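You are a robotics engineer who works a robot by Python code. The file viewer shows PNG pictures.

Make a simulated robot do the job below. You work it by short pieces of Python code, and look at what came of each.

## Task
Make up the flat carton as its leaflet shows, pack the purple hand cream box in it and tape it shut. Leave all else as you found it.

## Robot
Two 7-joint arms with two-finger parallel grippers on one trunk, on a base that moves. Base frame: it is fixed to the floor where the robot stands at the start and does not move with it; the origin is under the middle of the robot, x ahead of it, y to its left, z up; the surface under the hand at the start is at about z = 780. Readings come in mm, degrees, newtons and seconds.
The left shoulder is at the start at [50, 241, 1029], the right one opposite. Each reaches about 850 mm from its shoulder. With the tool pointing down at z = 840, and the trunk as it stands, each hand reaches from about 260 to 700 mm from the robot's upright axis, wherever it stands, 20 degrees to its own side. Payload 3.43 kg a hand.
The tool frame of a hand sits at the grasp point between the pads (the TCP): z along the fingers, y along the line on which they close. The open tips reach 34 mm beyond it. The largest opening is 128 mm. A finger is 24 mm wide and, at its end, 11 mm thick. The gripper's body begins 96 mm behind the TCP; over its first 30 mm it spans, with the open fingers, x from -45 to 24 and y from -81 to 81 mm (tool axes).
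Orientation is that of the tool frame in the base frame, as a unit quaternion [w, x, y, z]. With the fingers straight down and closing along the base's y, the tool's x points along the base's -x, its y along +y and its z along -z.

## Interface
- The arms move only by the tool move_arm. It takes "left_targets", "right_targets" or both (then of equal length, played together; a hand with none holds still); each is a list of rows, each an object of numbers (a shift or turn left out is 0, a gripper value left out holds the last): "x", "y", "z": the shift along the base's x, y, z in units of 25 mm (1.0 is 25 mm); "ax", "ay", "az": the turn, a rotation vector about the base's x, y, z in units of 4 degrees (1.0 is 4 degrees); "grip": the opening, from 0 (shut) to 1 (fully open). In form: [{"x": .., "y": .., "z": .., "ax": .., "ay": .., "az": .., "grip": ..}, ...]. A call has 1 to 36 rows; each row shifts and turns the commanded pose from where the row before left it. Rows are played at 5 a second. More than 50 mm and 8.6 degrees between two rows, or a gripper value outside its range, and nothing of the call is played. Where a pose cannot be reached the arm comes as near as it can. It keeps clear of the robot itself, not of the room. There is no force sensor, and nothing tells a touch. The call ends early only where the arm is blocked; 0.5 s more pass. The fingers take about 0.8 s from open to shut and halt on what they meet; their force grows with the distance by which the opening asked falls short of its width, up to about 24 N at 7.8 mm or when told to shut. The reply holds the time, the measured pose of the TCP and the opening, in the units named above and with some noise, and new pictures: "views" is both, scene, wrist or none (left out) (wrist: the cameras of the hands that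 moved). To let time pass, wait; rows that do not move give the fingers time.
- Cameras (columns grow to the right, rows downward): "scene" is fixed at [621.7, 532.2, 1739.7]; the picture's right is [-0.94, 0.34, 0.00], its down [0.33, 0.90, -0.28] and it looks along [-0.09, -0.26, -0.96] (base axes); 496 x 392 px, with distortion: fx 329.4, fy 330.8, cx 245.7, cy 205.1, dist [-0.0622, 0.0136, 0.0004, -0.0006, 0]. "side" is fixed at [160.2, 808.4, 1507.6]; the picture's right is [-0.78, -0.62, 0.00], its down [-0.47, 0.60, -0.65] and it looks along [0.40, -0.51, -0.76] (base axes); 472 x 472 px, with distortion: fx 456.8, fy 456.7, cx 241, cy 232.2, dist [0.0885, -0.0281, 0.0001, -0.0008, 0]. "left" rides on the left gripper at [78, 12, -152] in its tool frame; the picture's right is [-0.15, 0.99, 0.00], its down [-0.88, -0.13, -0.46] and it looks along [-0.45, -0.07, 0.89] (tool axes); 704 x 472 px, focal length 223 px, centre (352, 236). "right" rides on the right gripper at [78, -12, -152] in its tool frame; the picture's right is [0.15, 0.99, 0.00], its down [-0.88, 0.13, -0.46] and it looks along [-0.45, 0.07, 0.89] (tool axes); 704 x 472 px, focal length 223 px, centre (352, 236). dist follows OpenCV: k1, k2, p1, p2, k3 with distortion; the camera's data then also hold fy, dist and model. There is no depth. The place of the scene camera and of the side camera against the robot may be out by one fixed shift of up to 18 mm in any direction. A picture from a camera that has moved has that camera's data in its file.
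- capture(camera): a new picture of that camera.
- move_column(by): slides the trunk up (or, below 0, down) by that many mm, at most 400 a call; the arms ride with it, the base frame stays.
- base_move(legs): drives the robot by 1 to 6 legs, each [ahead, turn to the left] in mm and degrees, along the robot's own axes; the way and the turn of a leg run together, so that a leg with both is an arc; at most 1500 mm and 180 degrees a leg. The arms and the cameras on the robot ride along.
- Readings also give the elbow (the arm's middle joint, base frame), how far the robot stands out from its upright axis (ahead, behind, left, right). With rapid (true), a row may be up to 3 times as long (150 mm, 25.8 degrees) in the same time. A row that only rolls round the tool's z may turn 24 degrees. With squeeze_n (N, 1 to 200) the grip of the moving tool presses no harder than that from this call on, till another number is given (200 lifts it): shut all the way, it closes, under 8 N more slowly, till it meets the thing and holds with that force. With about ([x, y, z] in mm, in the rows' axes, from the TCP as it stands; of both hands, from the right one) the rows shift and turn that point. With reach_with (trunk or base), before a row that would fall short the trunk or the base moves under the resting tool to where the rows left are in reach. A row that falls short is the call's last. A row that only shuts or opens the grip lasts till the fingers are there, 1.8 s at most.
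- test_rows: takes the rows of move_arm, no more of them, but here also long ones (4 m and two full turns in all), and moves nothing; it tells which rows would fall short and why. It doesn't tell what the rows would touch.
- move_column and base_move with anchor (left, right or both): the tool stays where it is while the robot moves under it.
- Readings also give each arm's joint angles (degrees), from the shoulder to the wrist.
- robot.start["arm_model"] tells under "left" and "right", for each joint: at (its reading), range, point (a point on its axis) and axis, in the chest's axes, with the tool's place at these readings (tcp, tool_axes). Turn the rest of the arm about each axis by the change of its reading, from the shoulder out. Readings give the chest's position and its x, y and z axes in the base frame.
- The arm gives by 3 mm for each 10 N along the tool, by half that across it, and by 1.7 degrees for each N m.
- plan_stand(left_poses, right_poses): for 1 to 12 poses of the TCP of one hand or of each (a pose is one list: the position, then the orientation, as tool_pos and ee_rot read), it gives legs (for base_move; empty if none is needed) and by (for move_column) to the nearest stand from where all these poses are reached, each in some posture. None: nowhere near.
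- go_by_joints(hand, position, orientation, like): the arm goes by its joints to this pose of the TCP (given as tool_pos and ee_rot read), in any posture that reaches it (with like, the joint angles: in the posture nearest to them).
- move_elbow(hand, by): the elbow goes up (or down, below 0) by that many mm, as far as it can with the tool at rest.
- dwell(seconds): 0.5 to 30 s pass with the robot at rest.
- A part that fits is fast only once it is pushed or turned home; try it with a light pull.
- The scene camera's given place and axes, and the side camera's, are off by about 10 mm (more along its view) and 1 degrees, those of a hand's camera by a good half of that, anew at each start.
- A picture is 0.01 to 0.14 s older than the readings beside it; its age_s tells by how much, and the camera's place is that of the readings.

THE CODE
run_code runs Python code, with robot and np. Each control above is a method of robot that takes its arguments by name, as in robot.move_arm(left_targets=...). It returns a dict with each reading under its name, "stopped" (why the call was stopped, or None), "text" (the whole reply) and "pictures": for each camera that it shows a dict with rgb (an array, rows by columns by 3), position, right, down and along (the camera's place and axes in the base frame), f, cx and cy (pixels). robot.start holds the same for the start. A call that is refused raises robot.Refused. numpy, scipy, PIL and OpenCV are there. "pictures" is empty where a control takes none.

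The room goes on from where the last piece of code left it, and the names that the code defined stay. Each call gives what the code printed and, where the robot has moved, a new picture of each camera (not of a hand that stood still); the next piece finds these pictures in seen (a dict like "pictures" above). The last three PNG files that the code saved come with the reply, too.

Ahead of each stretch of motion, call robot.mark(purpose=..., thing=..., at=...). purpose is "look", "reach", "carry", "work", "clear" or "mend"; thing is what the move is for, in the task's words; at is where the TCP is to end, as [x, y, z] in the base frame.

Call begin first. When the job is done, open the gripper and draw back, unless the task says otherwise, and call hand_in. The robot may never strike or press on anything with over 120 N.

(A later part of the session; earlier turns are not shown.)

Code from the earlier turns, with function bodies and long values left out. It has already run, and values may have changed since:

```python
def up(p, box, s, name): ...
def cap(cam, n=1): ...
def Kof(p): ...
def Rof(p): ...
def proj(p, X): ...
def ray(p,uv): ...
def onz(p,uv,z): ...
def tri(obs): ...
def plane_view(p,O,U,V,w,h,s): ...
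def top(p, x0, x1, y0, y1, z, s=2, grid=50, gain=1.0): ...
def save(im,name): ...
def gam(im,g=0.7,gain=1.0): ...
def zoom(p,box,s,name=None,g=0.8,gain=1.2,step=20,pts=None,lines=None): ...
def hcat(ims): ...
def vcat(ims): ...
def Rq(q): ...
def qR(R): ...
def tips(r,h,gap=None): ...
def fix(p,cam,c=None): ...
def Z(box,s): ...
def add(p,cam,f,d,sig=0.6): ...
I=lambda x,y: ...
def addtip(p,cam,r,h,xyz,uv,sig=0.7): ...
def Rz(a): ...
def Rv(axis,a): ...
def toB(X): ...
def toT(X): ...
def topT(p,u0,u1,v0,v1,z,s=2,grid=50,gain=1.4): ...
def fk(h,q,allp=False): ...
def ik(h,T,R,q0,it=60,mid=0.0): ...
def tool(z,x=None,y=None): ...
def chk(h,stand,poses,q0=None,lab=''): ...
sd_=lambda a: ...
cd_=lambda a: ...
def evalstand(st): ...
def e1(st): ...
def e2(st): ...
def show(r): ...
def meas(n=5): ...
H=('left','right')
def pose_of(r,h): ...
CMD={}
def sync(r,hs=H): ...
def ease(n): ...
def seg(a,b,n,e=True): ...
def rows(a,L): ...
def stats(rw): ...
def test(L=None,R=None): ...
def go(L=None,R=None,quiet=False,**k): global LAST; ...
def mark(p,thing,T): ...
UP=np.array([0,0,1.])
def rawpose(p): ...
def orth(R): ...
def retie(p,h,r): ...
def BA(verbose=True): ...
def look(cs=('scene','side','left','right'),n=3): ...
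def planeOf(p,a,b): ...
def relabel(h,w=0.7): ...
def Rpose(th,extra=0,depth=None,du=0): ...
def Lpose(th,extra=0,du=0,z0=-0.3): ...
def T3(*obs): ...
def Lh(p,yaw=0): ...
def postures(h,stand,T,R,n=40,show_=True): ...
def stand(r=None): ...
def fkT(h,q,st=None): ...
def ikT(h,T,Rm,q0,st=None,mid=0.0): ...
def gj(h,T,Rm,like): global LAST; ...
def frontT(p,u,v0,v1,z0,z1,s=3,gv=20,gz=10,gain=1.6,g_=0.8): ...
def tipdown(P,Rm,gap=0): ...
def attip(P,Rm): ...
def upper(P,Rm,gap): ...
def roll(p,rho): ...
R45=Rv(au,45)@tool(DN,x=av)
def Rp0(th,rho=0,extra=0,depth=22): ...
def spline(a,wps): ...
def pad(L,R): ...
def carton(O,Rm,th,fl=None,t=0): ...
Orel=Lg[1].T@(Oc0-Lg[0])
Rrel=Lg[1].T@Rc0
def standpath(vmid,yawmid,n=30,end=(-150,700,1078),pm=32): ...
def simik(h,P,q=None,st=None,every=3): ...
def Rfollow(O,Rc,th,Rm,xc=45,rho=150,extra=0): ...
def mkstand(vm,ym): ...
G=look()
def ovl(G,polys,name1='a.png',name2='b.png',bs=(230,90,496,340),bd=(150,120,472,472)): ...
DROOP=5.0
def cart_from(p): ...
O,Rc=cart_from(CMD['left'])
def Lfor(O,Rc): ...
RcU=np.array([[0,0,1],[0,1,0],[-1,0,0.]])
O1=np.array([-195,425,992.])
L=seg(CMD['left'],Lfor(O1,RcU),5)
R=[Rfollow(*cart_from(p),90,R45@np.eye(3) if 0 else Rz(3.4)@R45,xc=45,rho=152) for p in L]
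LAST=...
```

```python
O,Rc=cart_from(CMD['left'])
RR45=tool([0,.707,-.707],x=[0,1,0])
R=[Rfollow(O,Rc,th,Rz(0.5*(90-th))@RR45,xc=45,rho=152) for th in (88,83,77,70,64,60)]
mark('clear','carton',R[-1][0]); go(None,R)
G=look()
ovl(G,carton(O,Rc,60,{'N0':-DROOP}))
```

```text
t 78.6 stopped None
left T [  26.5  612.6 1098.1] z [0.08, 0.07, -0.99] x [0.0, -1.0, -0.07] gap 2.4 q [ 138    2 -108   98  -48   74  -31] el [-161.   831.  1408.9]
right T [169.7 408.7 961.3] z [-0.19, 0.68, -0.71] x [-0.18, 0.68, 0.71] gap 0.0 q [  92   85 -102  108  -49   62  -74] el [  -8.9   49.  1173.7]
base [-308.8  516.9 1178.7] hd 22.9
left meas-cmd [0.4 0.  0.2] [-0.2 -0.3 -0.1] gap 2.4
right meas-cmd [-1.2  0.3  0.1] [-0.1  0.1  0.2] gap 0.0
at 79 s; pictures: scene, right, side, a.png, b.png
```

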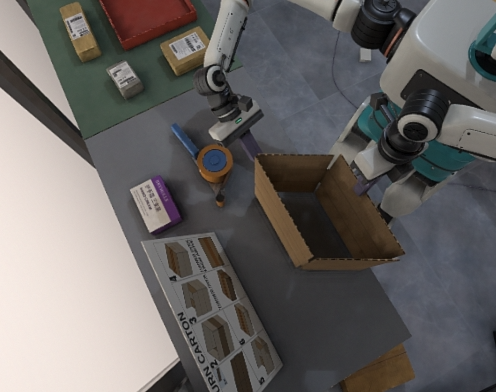

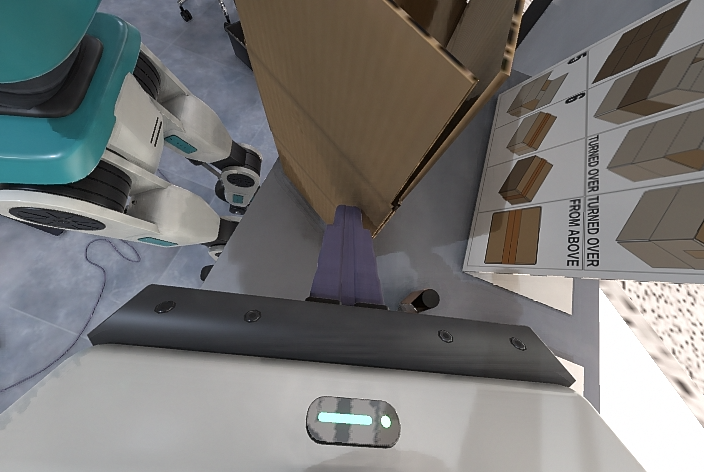

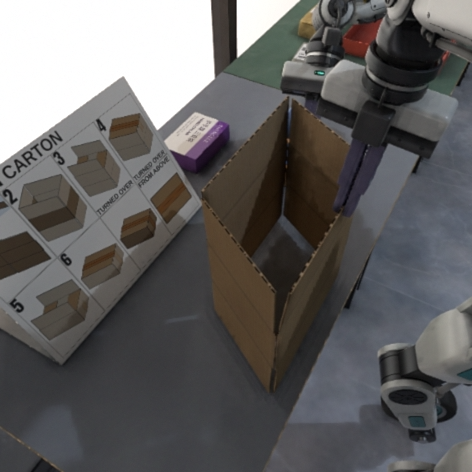

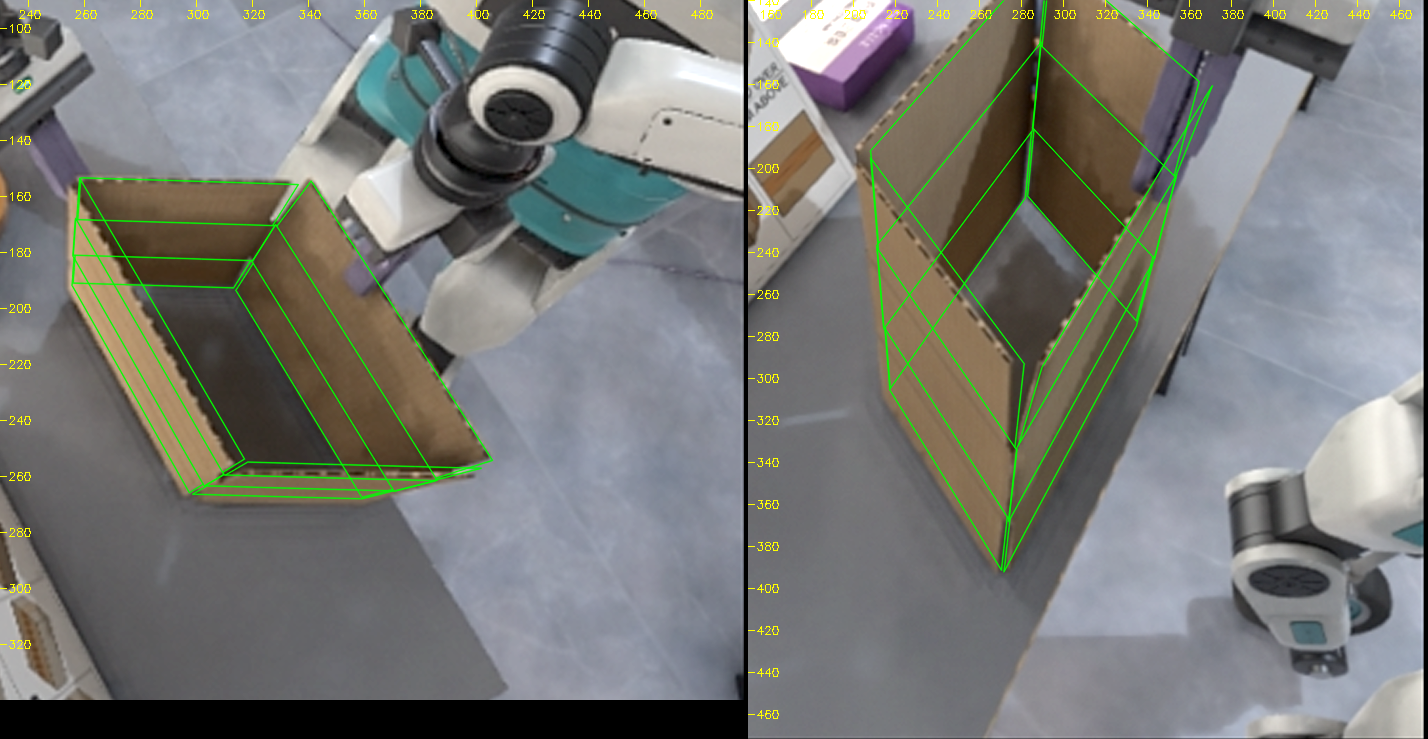

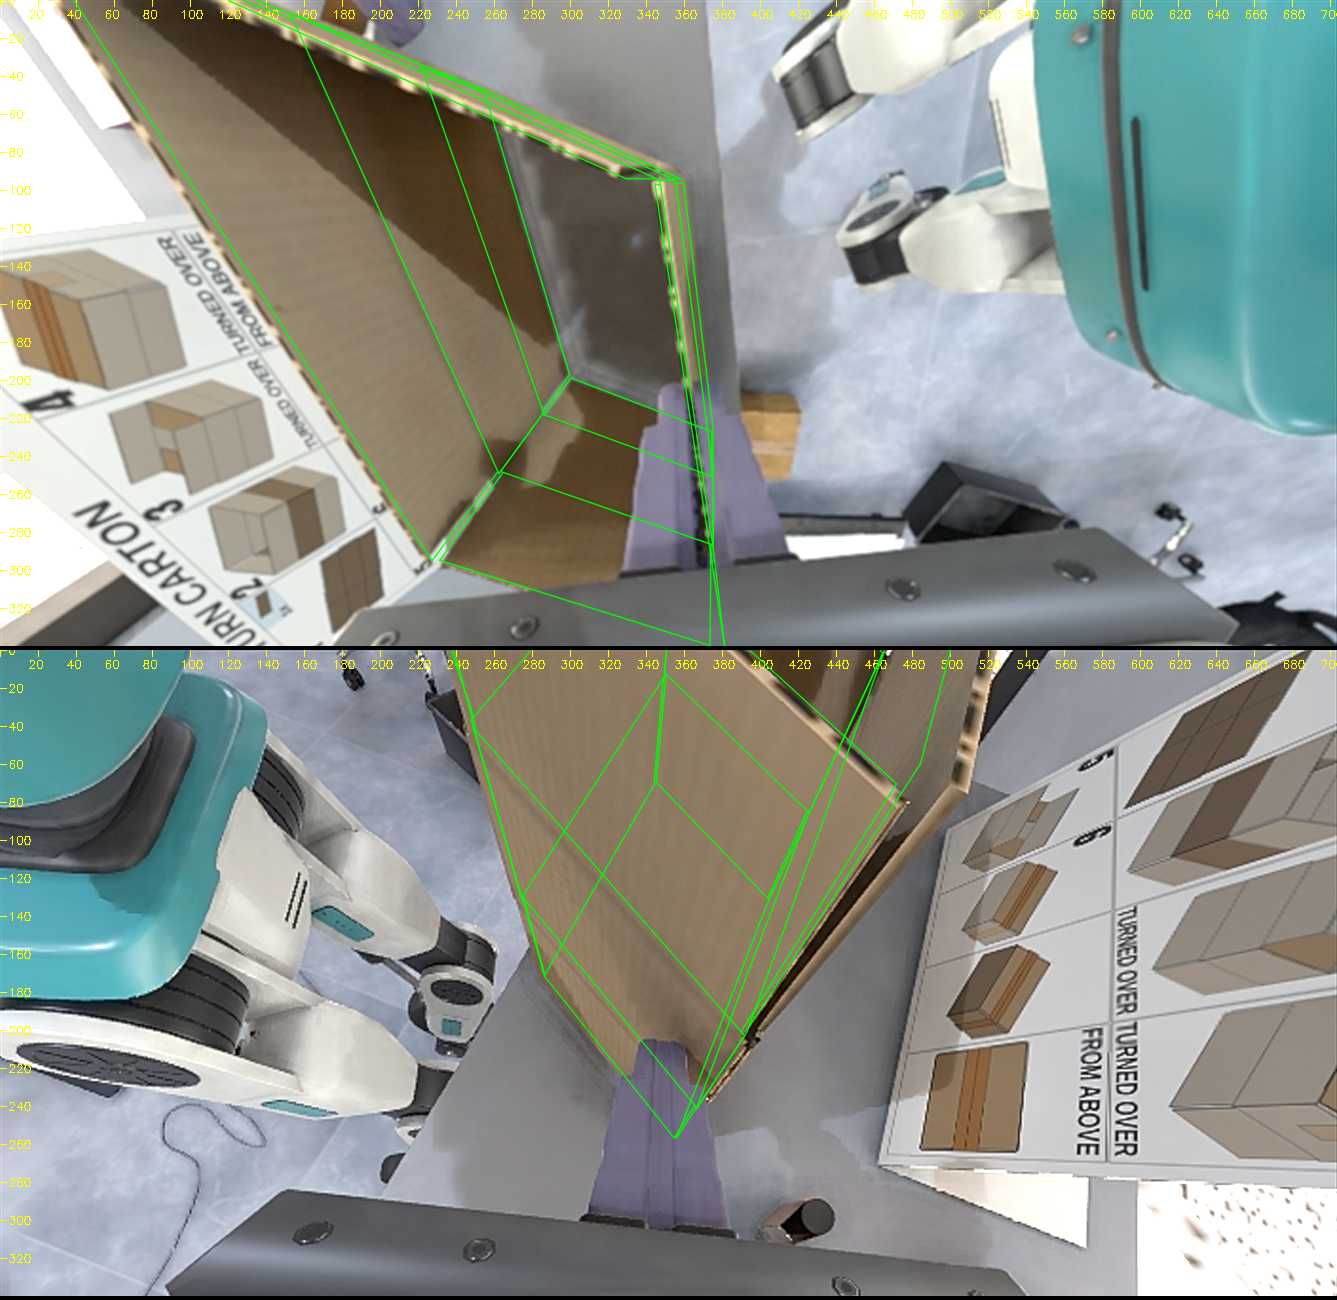

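```python
R=[Rfollow(O,Rc,th,Rz(0.5*(90-th))@RR45,xc=45,rho=152) for th in (65,74,85,97,108,118,126,130,130)]
if test(None,R):
    mark('work','carton',R[-1][0]); go(None,R)
G1=look(('left','scene'))
R=[Rfollow(O,Rc,th,Rz(0.5*(90-th))@RR45,xc=45,rho=152) for th in (126,118,108,98,89,82,78)]
mark('clear','carton',R[-1][0]); go(None,R)
G=look()
ovl(G,carton(O,Rc,90,{'N0':-DROOP}))
zoom(G1['left'],(0,0,704,340),1.9,'c.png',lines=[toB(P) for P in carton(O,Rc,130,{'N0':-DROOP})],gain=1.8);
```

```text
right 9 max 31 mm 6.0 deg
every row is in reach
t 80.8 stopped None
left T [  25.2  614.3 1095.5] z [0.08, 0.08, -0.99] x [0.01, -1.0, -0.08] gap 2.4 q [ 138    2 -109   98  -49   74  -30] el [-158.4  830.9 1411.3]
right T [146.4 582.3 961.2] z [0.24, 0.67, -0.71] x [0.24, 0.66, 0.71] gap 0.0 q [  93   63 -106  131 -122   39   35] el [  82.7  129.  1186. ]
base [-308.8  516.9 1183.8] hd 22.9
left meas-cmd [-1.   1.7 -2.4] [0.2 0.1 0.2] gap 2.4
right meas-cmd [-2.  -0.5 -0.2] [ 0.1 -0.1  0.3] gap 0.0
t 82.5 stopped None
left T [  26.4  611.2 1098.2] z [0.08, 0.07, -0.99] x [0.0, -1.0, -0.07] gap 2.4 q [ 138    2 -109   99  -49   74  -30] el [-157.9  830.9 1408.7]
right T [184.4 454.9 961.1] z [-0.07, 0.7, -0.71] x [-0.08, 0.7, 0.71] gap 0.0 q [  92   81 -102  111  -56   50  -60] el [  12.    61.2 1181.6]
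base [-308.8  516.9 1183.8] hd 22.9
left meas-cmd [ 0.3 -1.4  0.3] [-0.2  0.  -0.2] gap 2.4
right meas-cmd [-2.1  0.4 -0. ] [ 0.  -0.3  0.1] gap 0.0
at 83 s; pictures: scene, right, side, a.png, b.png, c.png
```

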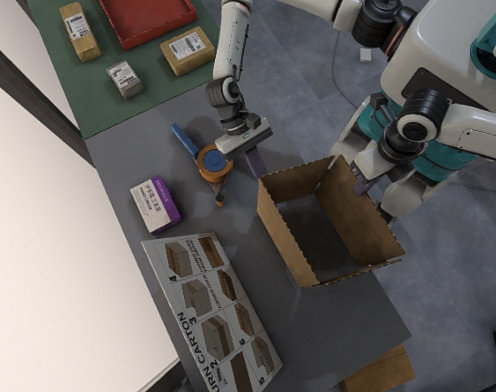

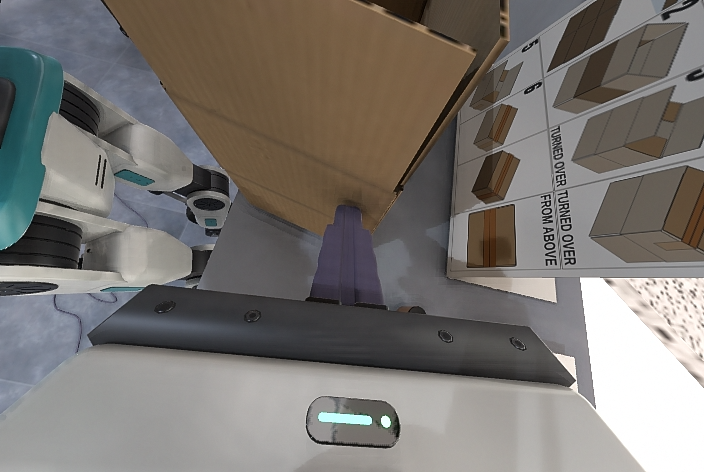

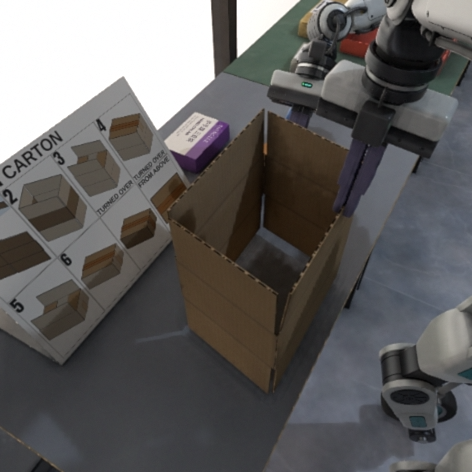

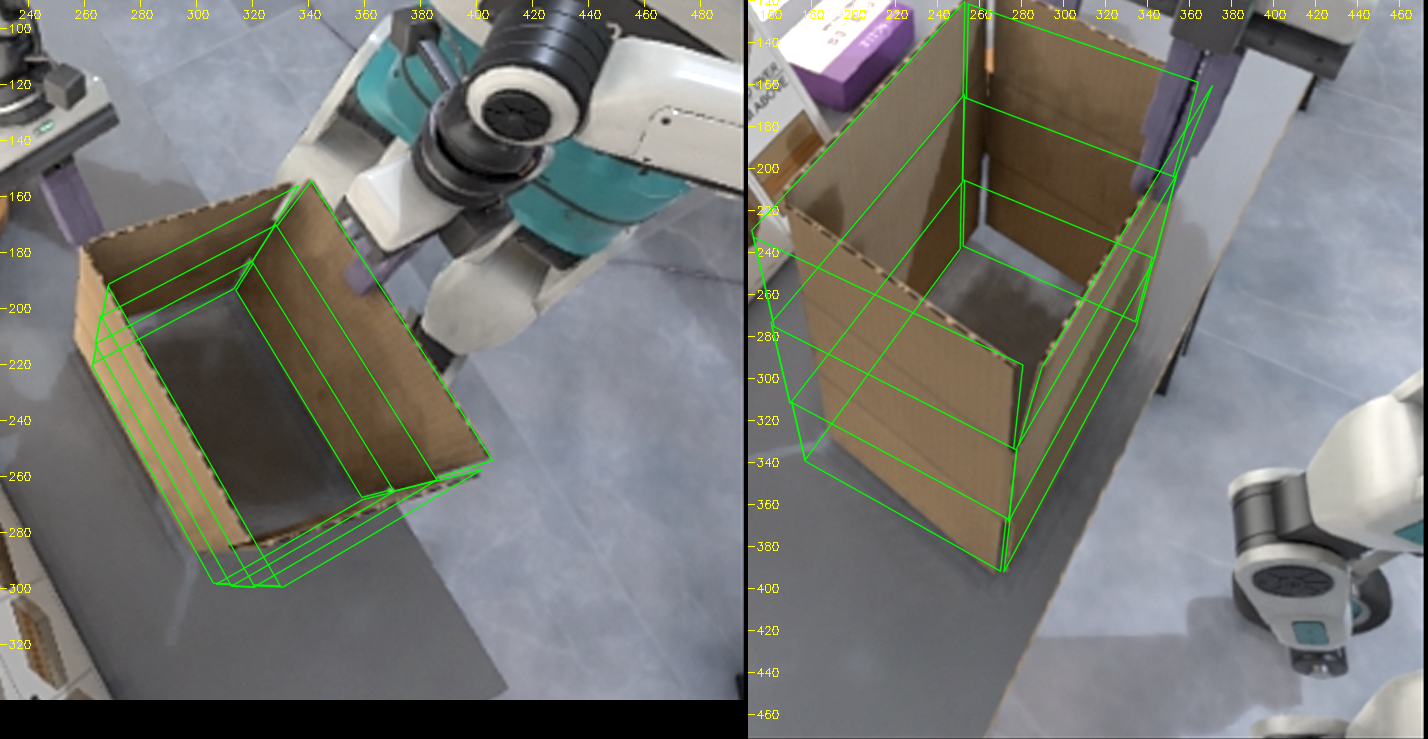

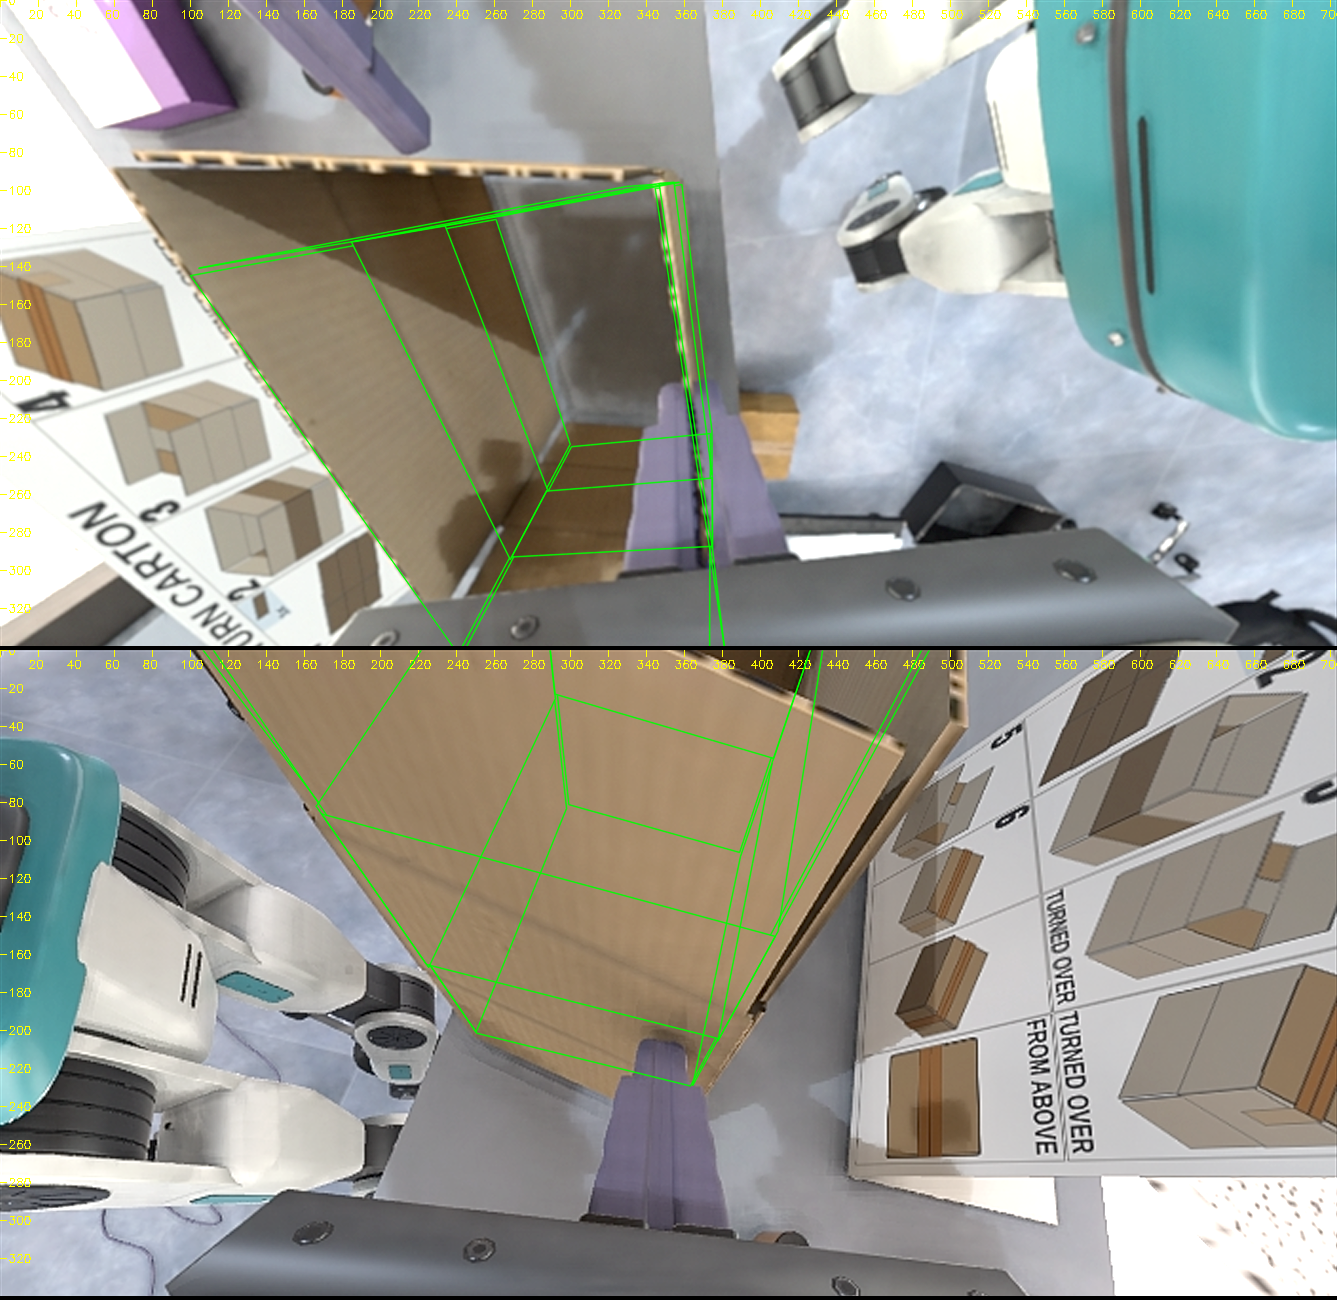

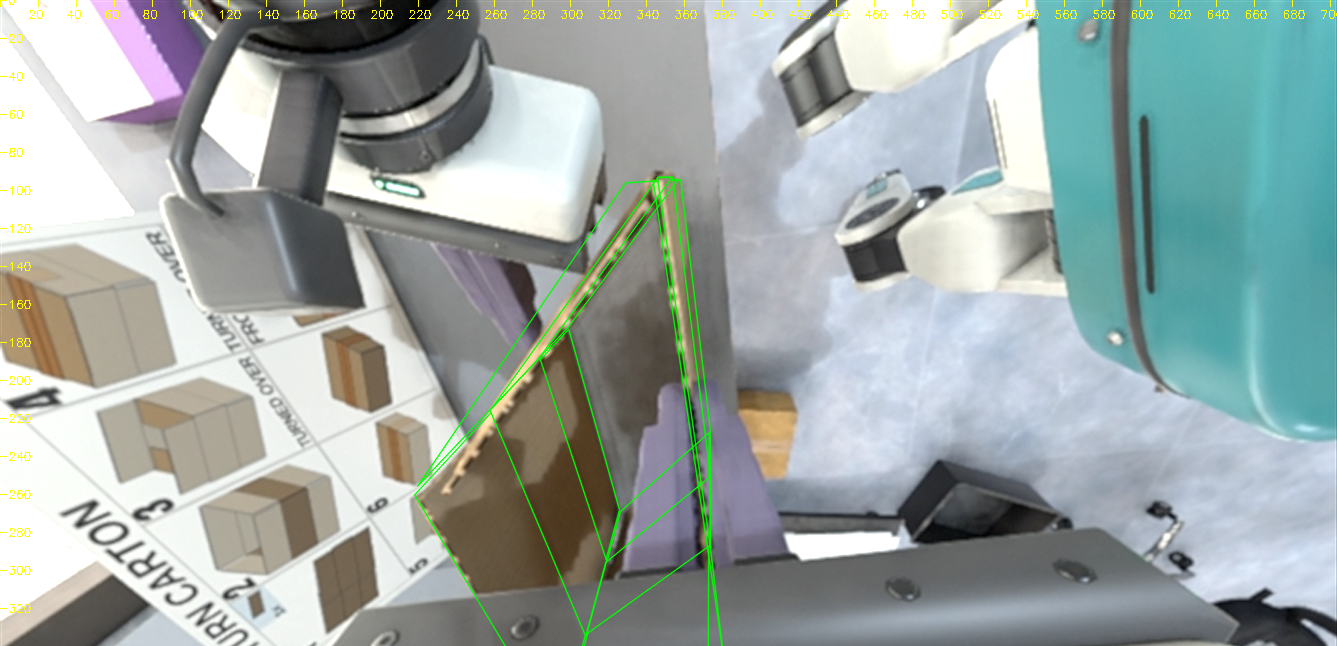

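```python
ln=[toB(P) for P in carton(O,Rc,78,{'N0':-DROOP})]
zoom(G['left'],(40,20,380,180),4,'a.png',lines=ln,gain=1.8,pts=tips(LAST,'right'))
zoom(G['right'],(290,160,420,260),9,'b.png',step=10);
```

```text
at 83 s; pictures: a.png, b.png
```

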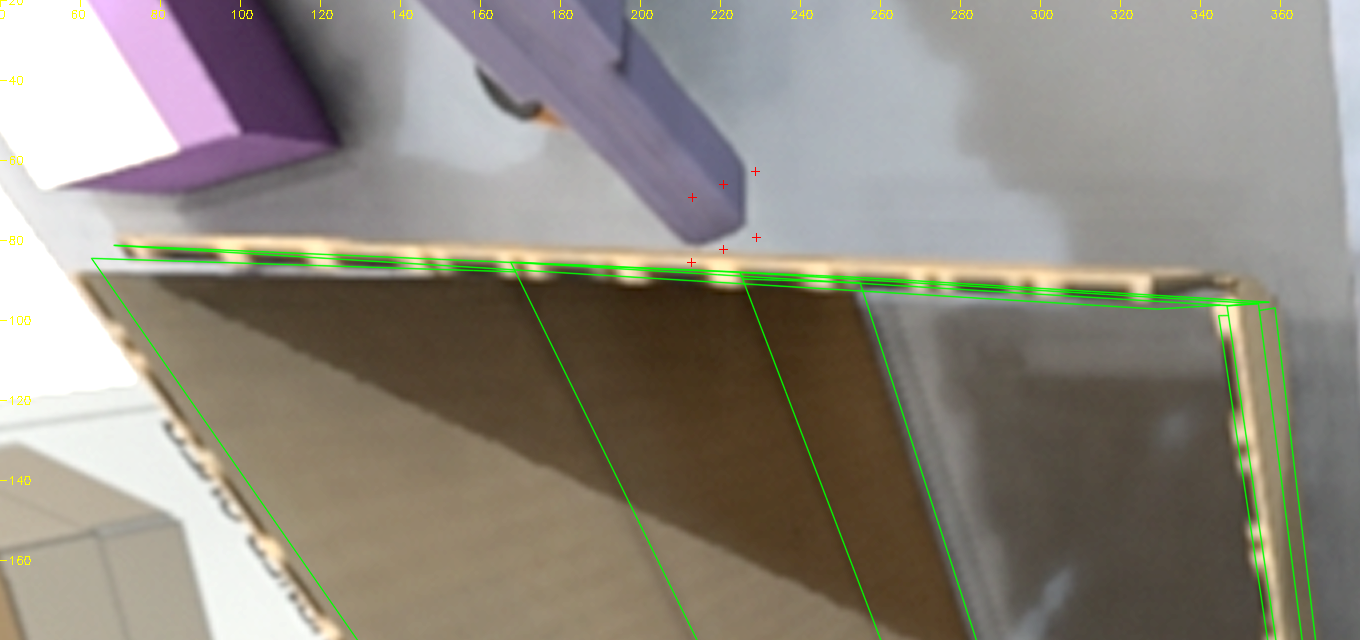

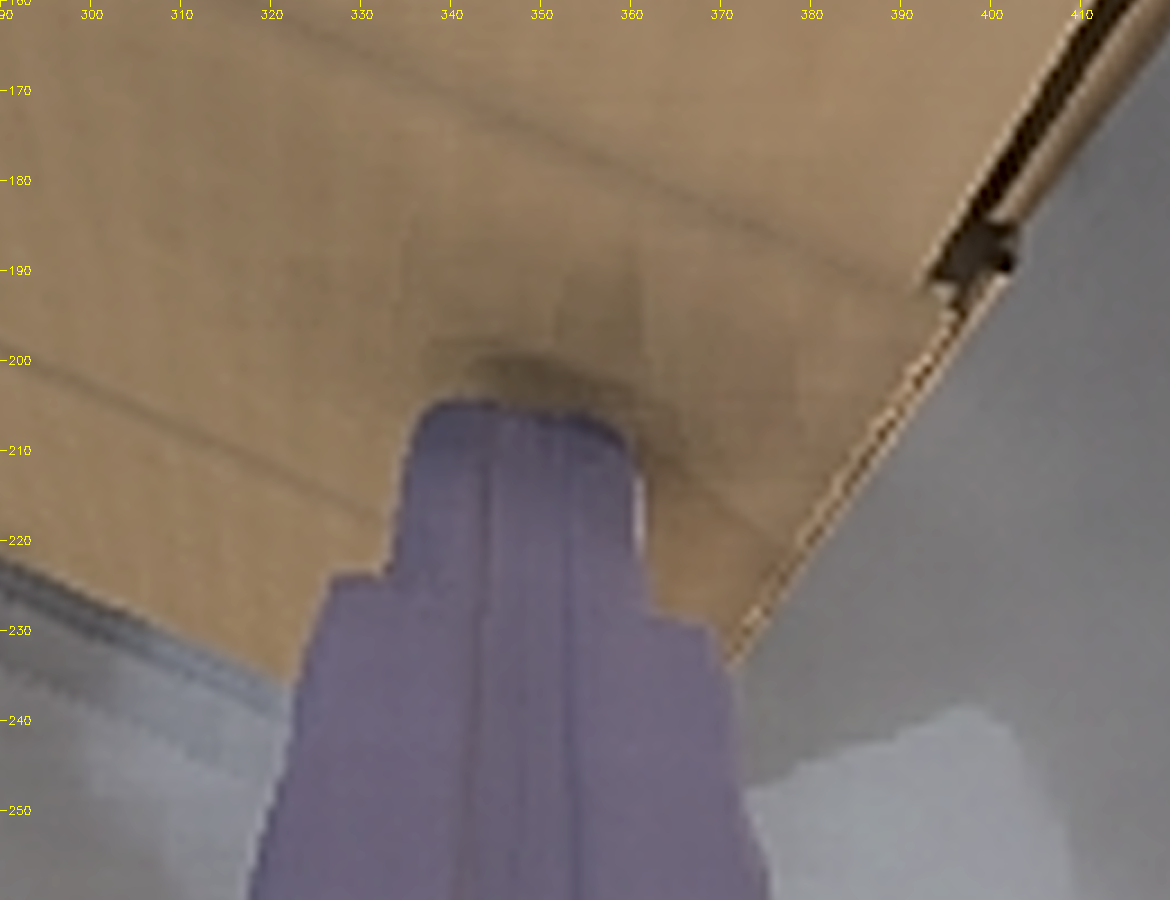

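```python
def handpts(p,h,gap=None):
    gap=p[2]*128 if gap is None else gap; P=[]
    for s in (-1,1):
        for z in np.linspace(-96,34,14):
            th=np.interp(z,[-96,-1,0,34],[23,16,12,10])
            for x in (-12,0,12):
                for y in (0,th): P.append([x,s*(gap/2+y),z])
    nf=len(P)
    for x in np.linspace(-45,24,5):
        for y in np.linspace(-81,81,10):
            for z in (-96,-120,-145): P.append([x,y,z])
    for z,r in ((-165,40),(-190,40),(-215,48),(-240,52),(-270,42)):
        for a in range(0,360,30): P.append([r*cd_(a),r*sd_(a),z])
    sy=12 if h=='left' else -12
    for x in (50,68,86,104):
        for y in (-18,18):
            for z in (-145,-165,-185): P.append([x,sy+y,z])
    return np.array(P,float)@p[1].T+p[0],nf
from scipy.spatial import cKDTree
def handgap(L,R):
    L,R,n=pad(L or [CMD['left']],R or [CMD['right']]); d=[]
    for a,b in zip(L,R): d.append(cKDTree(handpts(a,'left')[0]).query(handpts(b,'right')[0])[0].min())
    return np.round(d).astype(int)
def touch(Rm,gap,P,n,finger=0,pen=0):
    """TCP so that the tip (finger=0 both, +-1 one) has its centre over P along n and its nearest corner on the plane through P (outward normal n)"""
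    ys={0:(-gap/2-9.5,gap/2+9.5),1:(gap/2,gap/2+9.5),-1:(-gap/2-9.5,-gap/2)}[finger]
    pts=np.array([[x,y,34.] for x in (-11.5,11.5) for y in ys])@Rm.T
    ctr=pts.mean(0); k=(pts@n).min()-ctr@n
    return np.array(P,float)-ctr-n*(k+pen)
eu,ev=np.array([1.,0,0]),np.array([0,1.,0])
def flap_pose(hinge,inw,phi,r,Rm,gap=0,finger=0,pen=0):
    d=UP*cd_(phi)+inw*sd_(phi); n=-inw*cd_(phi)+UP*sd_(phi)
    return (touch(Rm,gap,np.array(hinge,float)+d*r+n*3,n,finger,pen),Rm,gap/128)
O2=np.array([O[0],O[1],970.]); DROOP=0.5
Lend=Lfor(O2,RcU)
L=seg(CMD['left'],Lend,5)
hR=O2+[140,0,-2]
R=spline(CMD['right'],[(flap_pose(hR,ev,0,-25,RR45)[0],RR45,0,4),(flap_pose(hR,ev,4,35,RR45)[0],RR45,0,4)])
R+=[flap_pose(hR,ev,ph,r,RR45) for ph,r in ((14,50),(27,55),(42,54),(57,50),(71,44),(83,38),(91,35))]
print(handgap(L,R))
if test(L,R):
    mark('work','short flaps',R[-1][0]); go(L,R)
G=look()
ovl(G,carton(O2,RcU,90,{'R0':90}),bs=(220,110,440,330),bd=(110,80,400,420))
```

```text
[170 154 139 131 126 121 116 114 109  94  81  77  77  80  82]
left 15 max 6 mm 1.0 deg
right 15 max 20 mm 2.0 deg
every row is in reach
t 86.1 stopped None
left T [  33.5  611.3 1079.5] z [0.01, 0.07, -1.0] x [0.0, -1.0, -0.07] gap 2.5 q [ 134    0 -110   95  -48   75  -33] el [-139.6  831.5 1392.2]
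right T [ 176.   535.4 1003.2] z [-0.0, 0.7, -0.71] x [-0.01, 0.71, 0.7] gap 0.0 q [  97   71 -101  118  -69   44  -31] el [  52.1   95.8 1196.9]
base [-308.8  516.9 1183.8] hd 22.9
left meas-cmd [-0.1 -1.3  2.6] [-0.2 -0.3  0. ] gap 2.5
right meas-cmd [-0.1  0.4  0.5] [-0.2 -0.1  0.3] gap 0.0
at 86 s; pictures: scene, right, left, side, a.png, b.png
```

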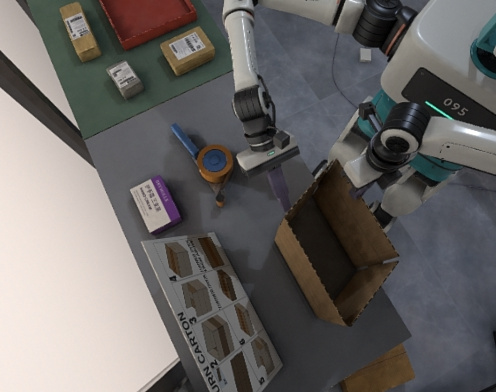

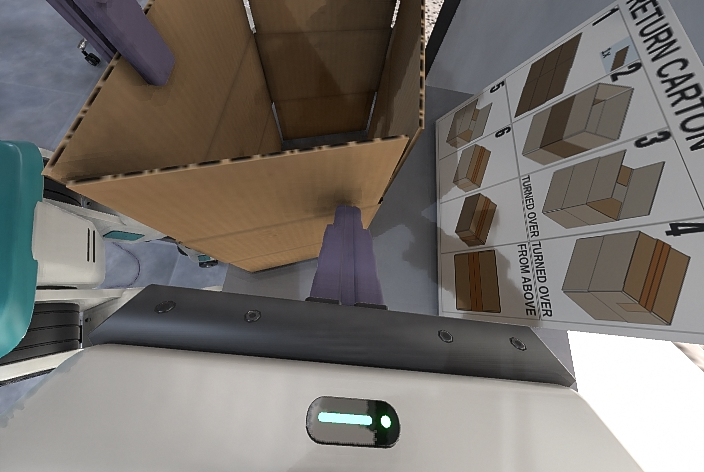

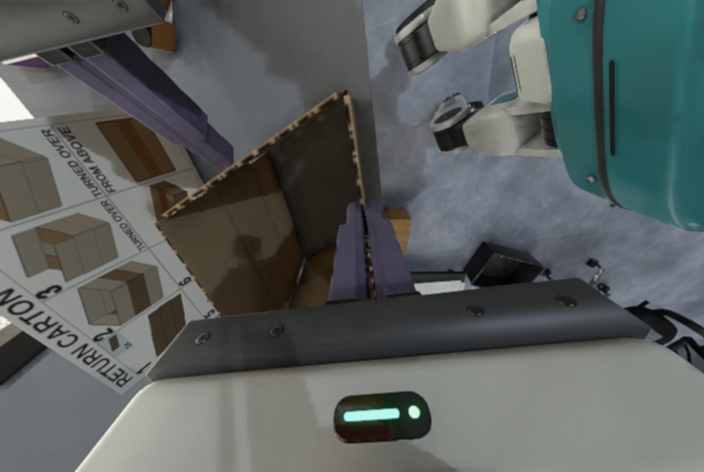

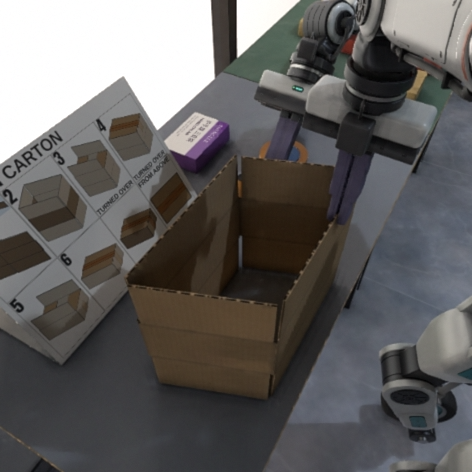

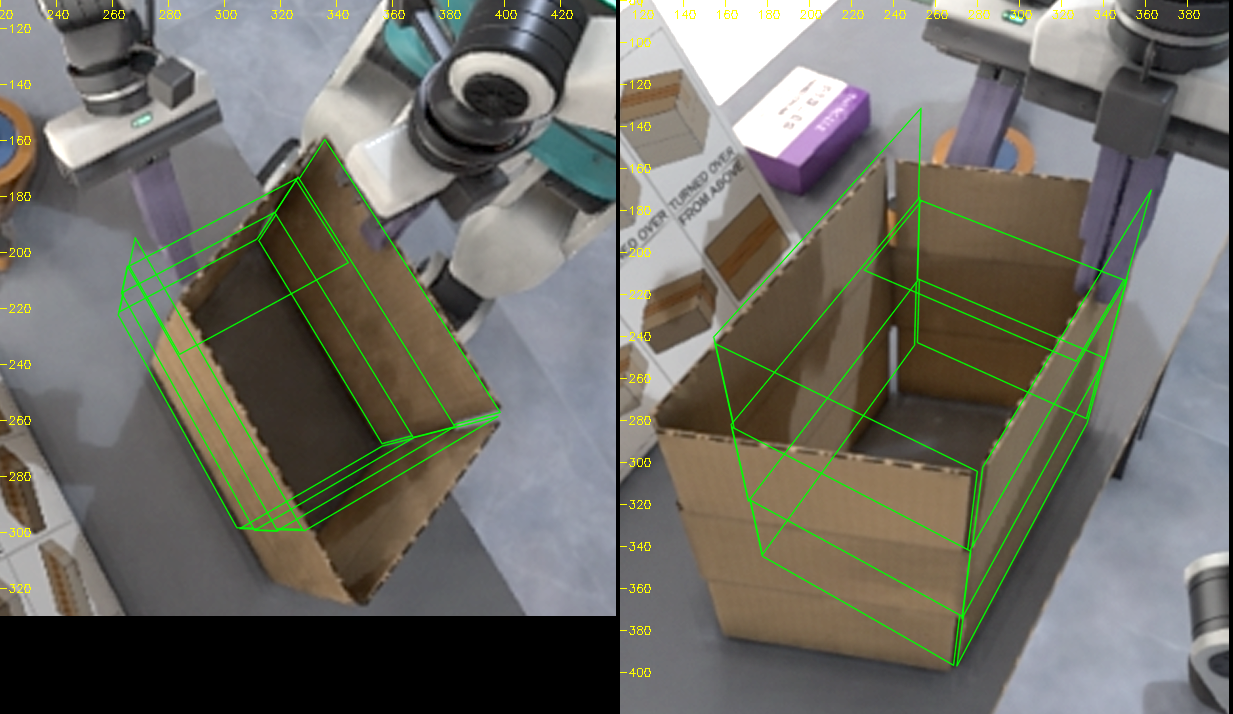

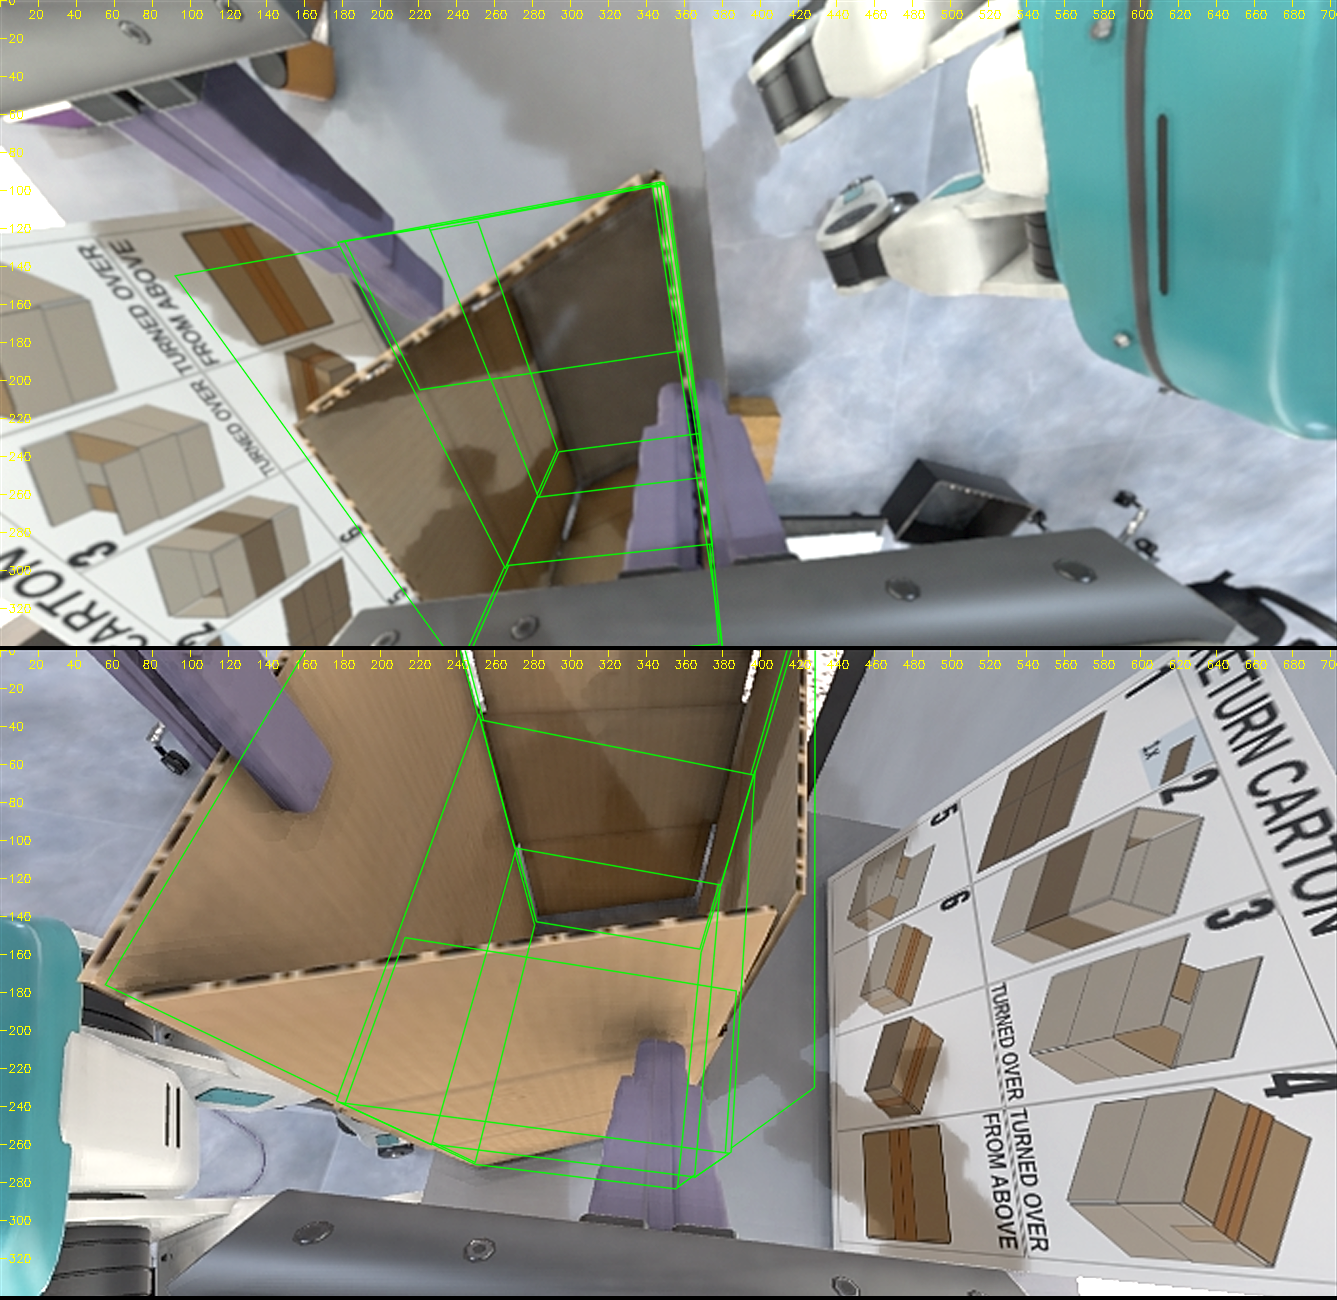

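```python
R=seg(CMD['right'],Rfollow(O2,RcU,90,RR45,xc=20,rho=130),5)
mark('mend','carton',R[-1][0]); go(None,R)
G=look()
ovl(G,carton(O2,RcU,90),bs=(220,110,440,330),bd=(110,80,400,420))
```

```text
t 87.6 stopped None
left T [  33.5  611.3 1079.5] z [0.01, 0.07, -1.0] x [0.0, -1.0, -0.07] gap 2.5 q [ 134    0 -110   95  -48   75  -33] el [-139.6  831.5 1392.2]
right T [164.3 488.1 967.4] z [0.0, 0.7, -0.71] x [-0.0, 0.71, 0.7] gap 0.0 q [  92   80 -103  120  -67   43  -41] el [  14.9   63.3 1184. ]
base [-308.8  516.9 1183.8] hd 22.9
left meas-cmd [-0.1 -1.3  2.6] [-0.2 -0.2  0. ] gap 2.5
right meas-cmd [-1.8 -0.6  1.5] [-0.2 -0.3  0. ] gap 0.0
at 88 s; pictures: scene, right, side, a.png, b.png
```

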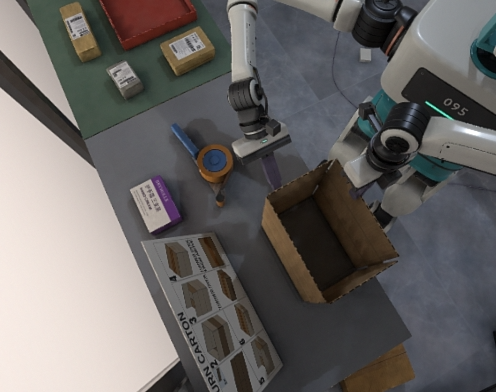

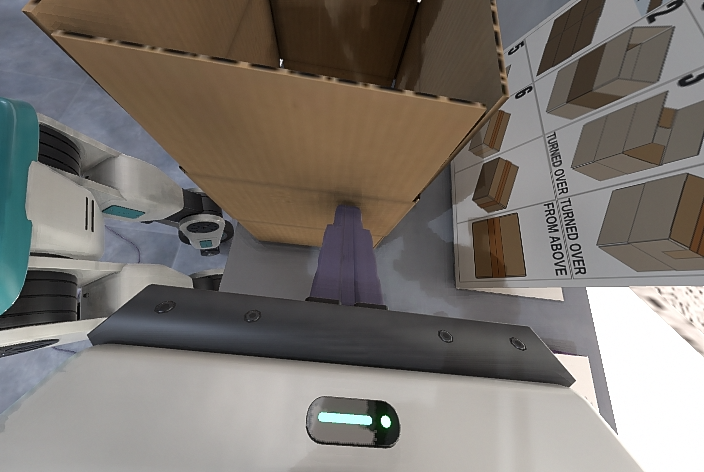

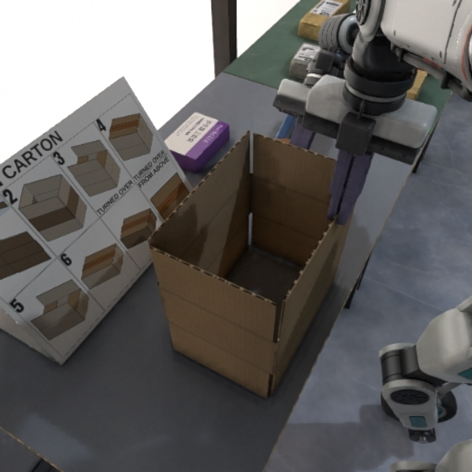

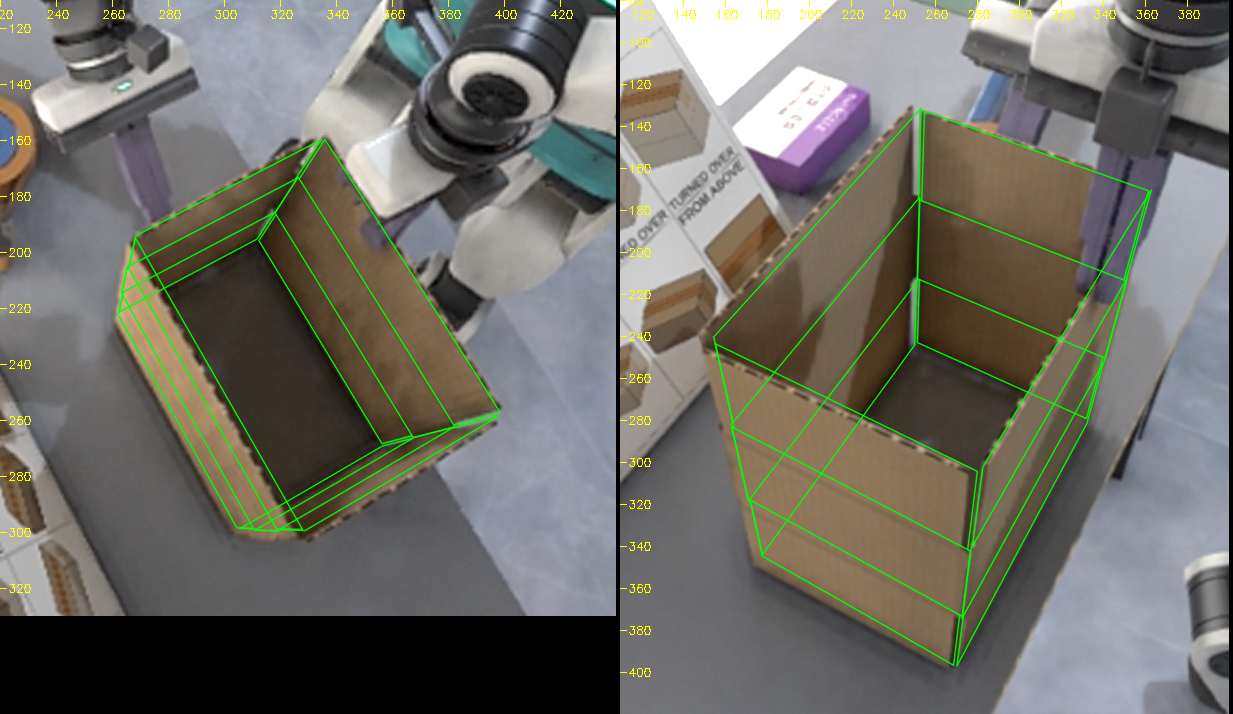

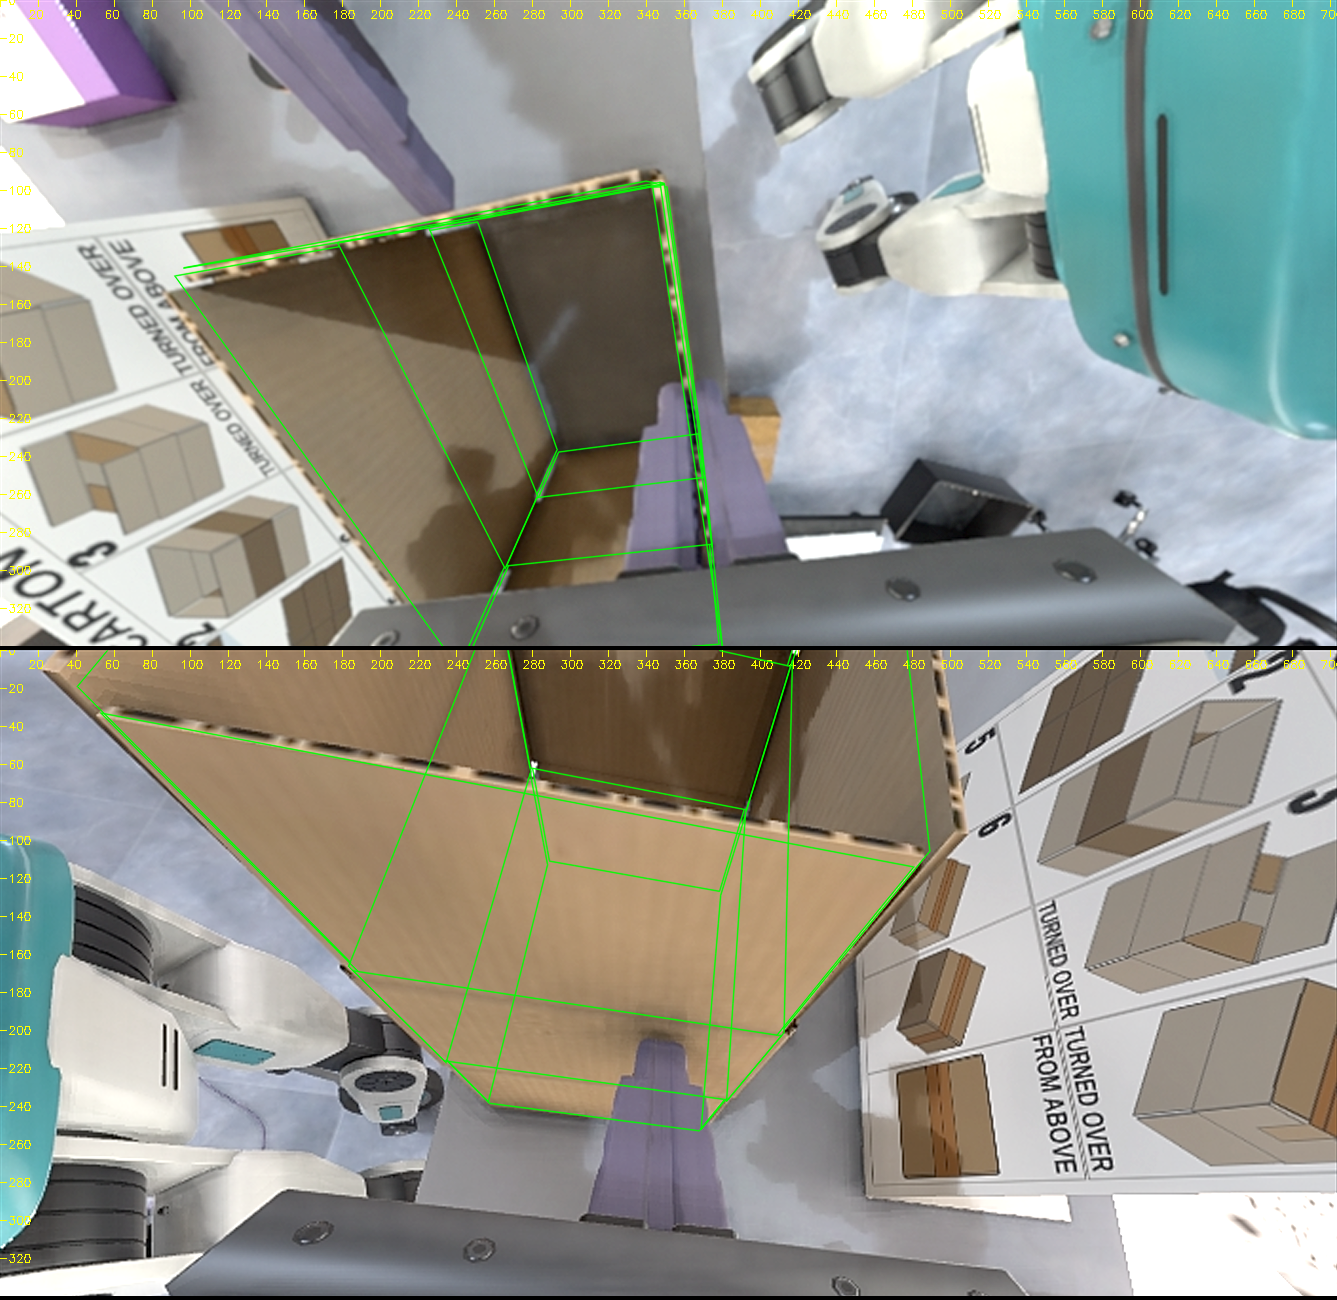

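```python
def rectdist(P,poly):
    o=poly[0]; a=poly[1]-o; b=poly[3]-o
    la,lb=np.linalg.norm(a),np.linalg.norm(b); a=a/la; b=b/lb
    d=P-o; s=np.clip(d@a,0,la); t=np.clip(d@b,0,lb)
    return np.linalg.norm(d-s[:,None]*a-t[:,None]*b,axis=1)
def bodygap(p,h,polys):
    P,nf=handpts(p,h); return min(rectdist(P[nf:],q).min() for q in polys)
RF=Rz(33)@tool([0,sd_(53),-cd_(53)],x=[0,1,0]); print(RF[:,2])
def Rflap(rho,phi,r,Rm=RF): return flap_pose(O2+[rho,0,-2],ev,phi,r,Rm)
Rmid=seg((np.zeros(3),RR45,0),(np.zeros(3),RF,0),7,False)
R=[Rflap(rho,ph,r,m[1]) for (rho,ph,r),m in zip(((125,0,-5),(115,0,15),(102,0,36),(88,0,54),(74,1,64),(62,2,68),(54,3,68)),Rmid)]
full=R+[Rflap(rho,ph,r) for rho,ph,r in ((35,8,68),(26,20,68),(24,40,66),(24,60,60),(24,80,52),(24,92,48))]
print(handgap(None,full),[round(bodygap(p,'right',carton(O2,RcU,90,{'R0':f}))) for p,f in zip(full,[0]*7+[8,20,40,60,80,92])])
if test(None,full):
    mark('work','short flaps',R[-1][0]); go(None,R)
G=look()
ovl(G,carton(O2,RcU,90,{'R0':3}),bs=(220,110,440,330),bd=(110,80,400,420))
```

```text
[-0.4  0.7 -0.6]
[120 112 106 102  98  96  92  77  58  39  39  52  60] [86, 87, 90, 94, 92, 85, 76, 71, 58, 36, 25, 24, 24]
right 13 max 25 mm 4.8 deg
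every row is in reach
t 89.6 stopped None
left T [  33.   611.3 1079.5] z [0.01, 0.08, -1.0] x [0.0, -1.0, -0.08] gap 2.5 q [ 134    0 -110   95  -48   75  -32] el [-141.9  828.7 1397.1]
right T [ 102.9  491.3 1057.8] z [-0.44, 0.67, -0.6] x [-0.33, 0.5, 0.8] gap 0.0 q [ 95  75 -93 111 -39  70 -72] el [  38.    85.3 1195.1]
base [-308.8  516.9 1185.8] hd 22.9
left meas-cmd [-0.7 -1.3  2.6] [ 0.  -0.2  0. ] gap 2.5
right meas-cmd [-2.   0.   0.7] [-0.1 -0.2  0.2] gap 0.0
at 90 s; pictures: scene, right, side, a.png, b.png
```

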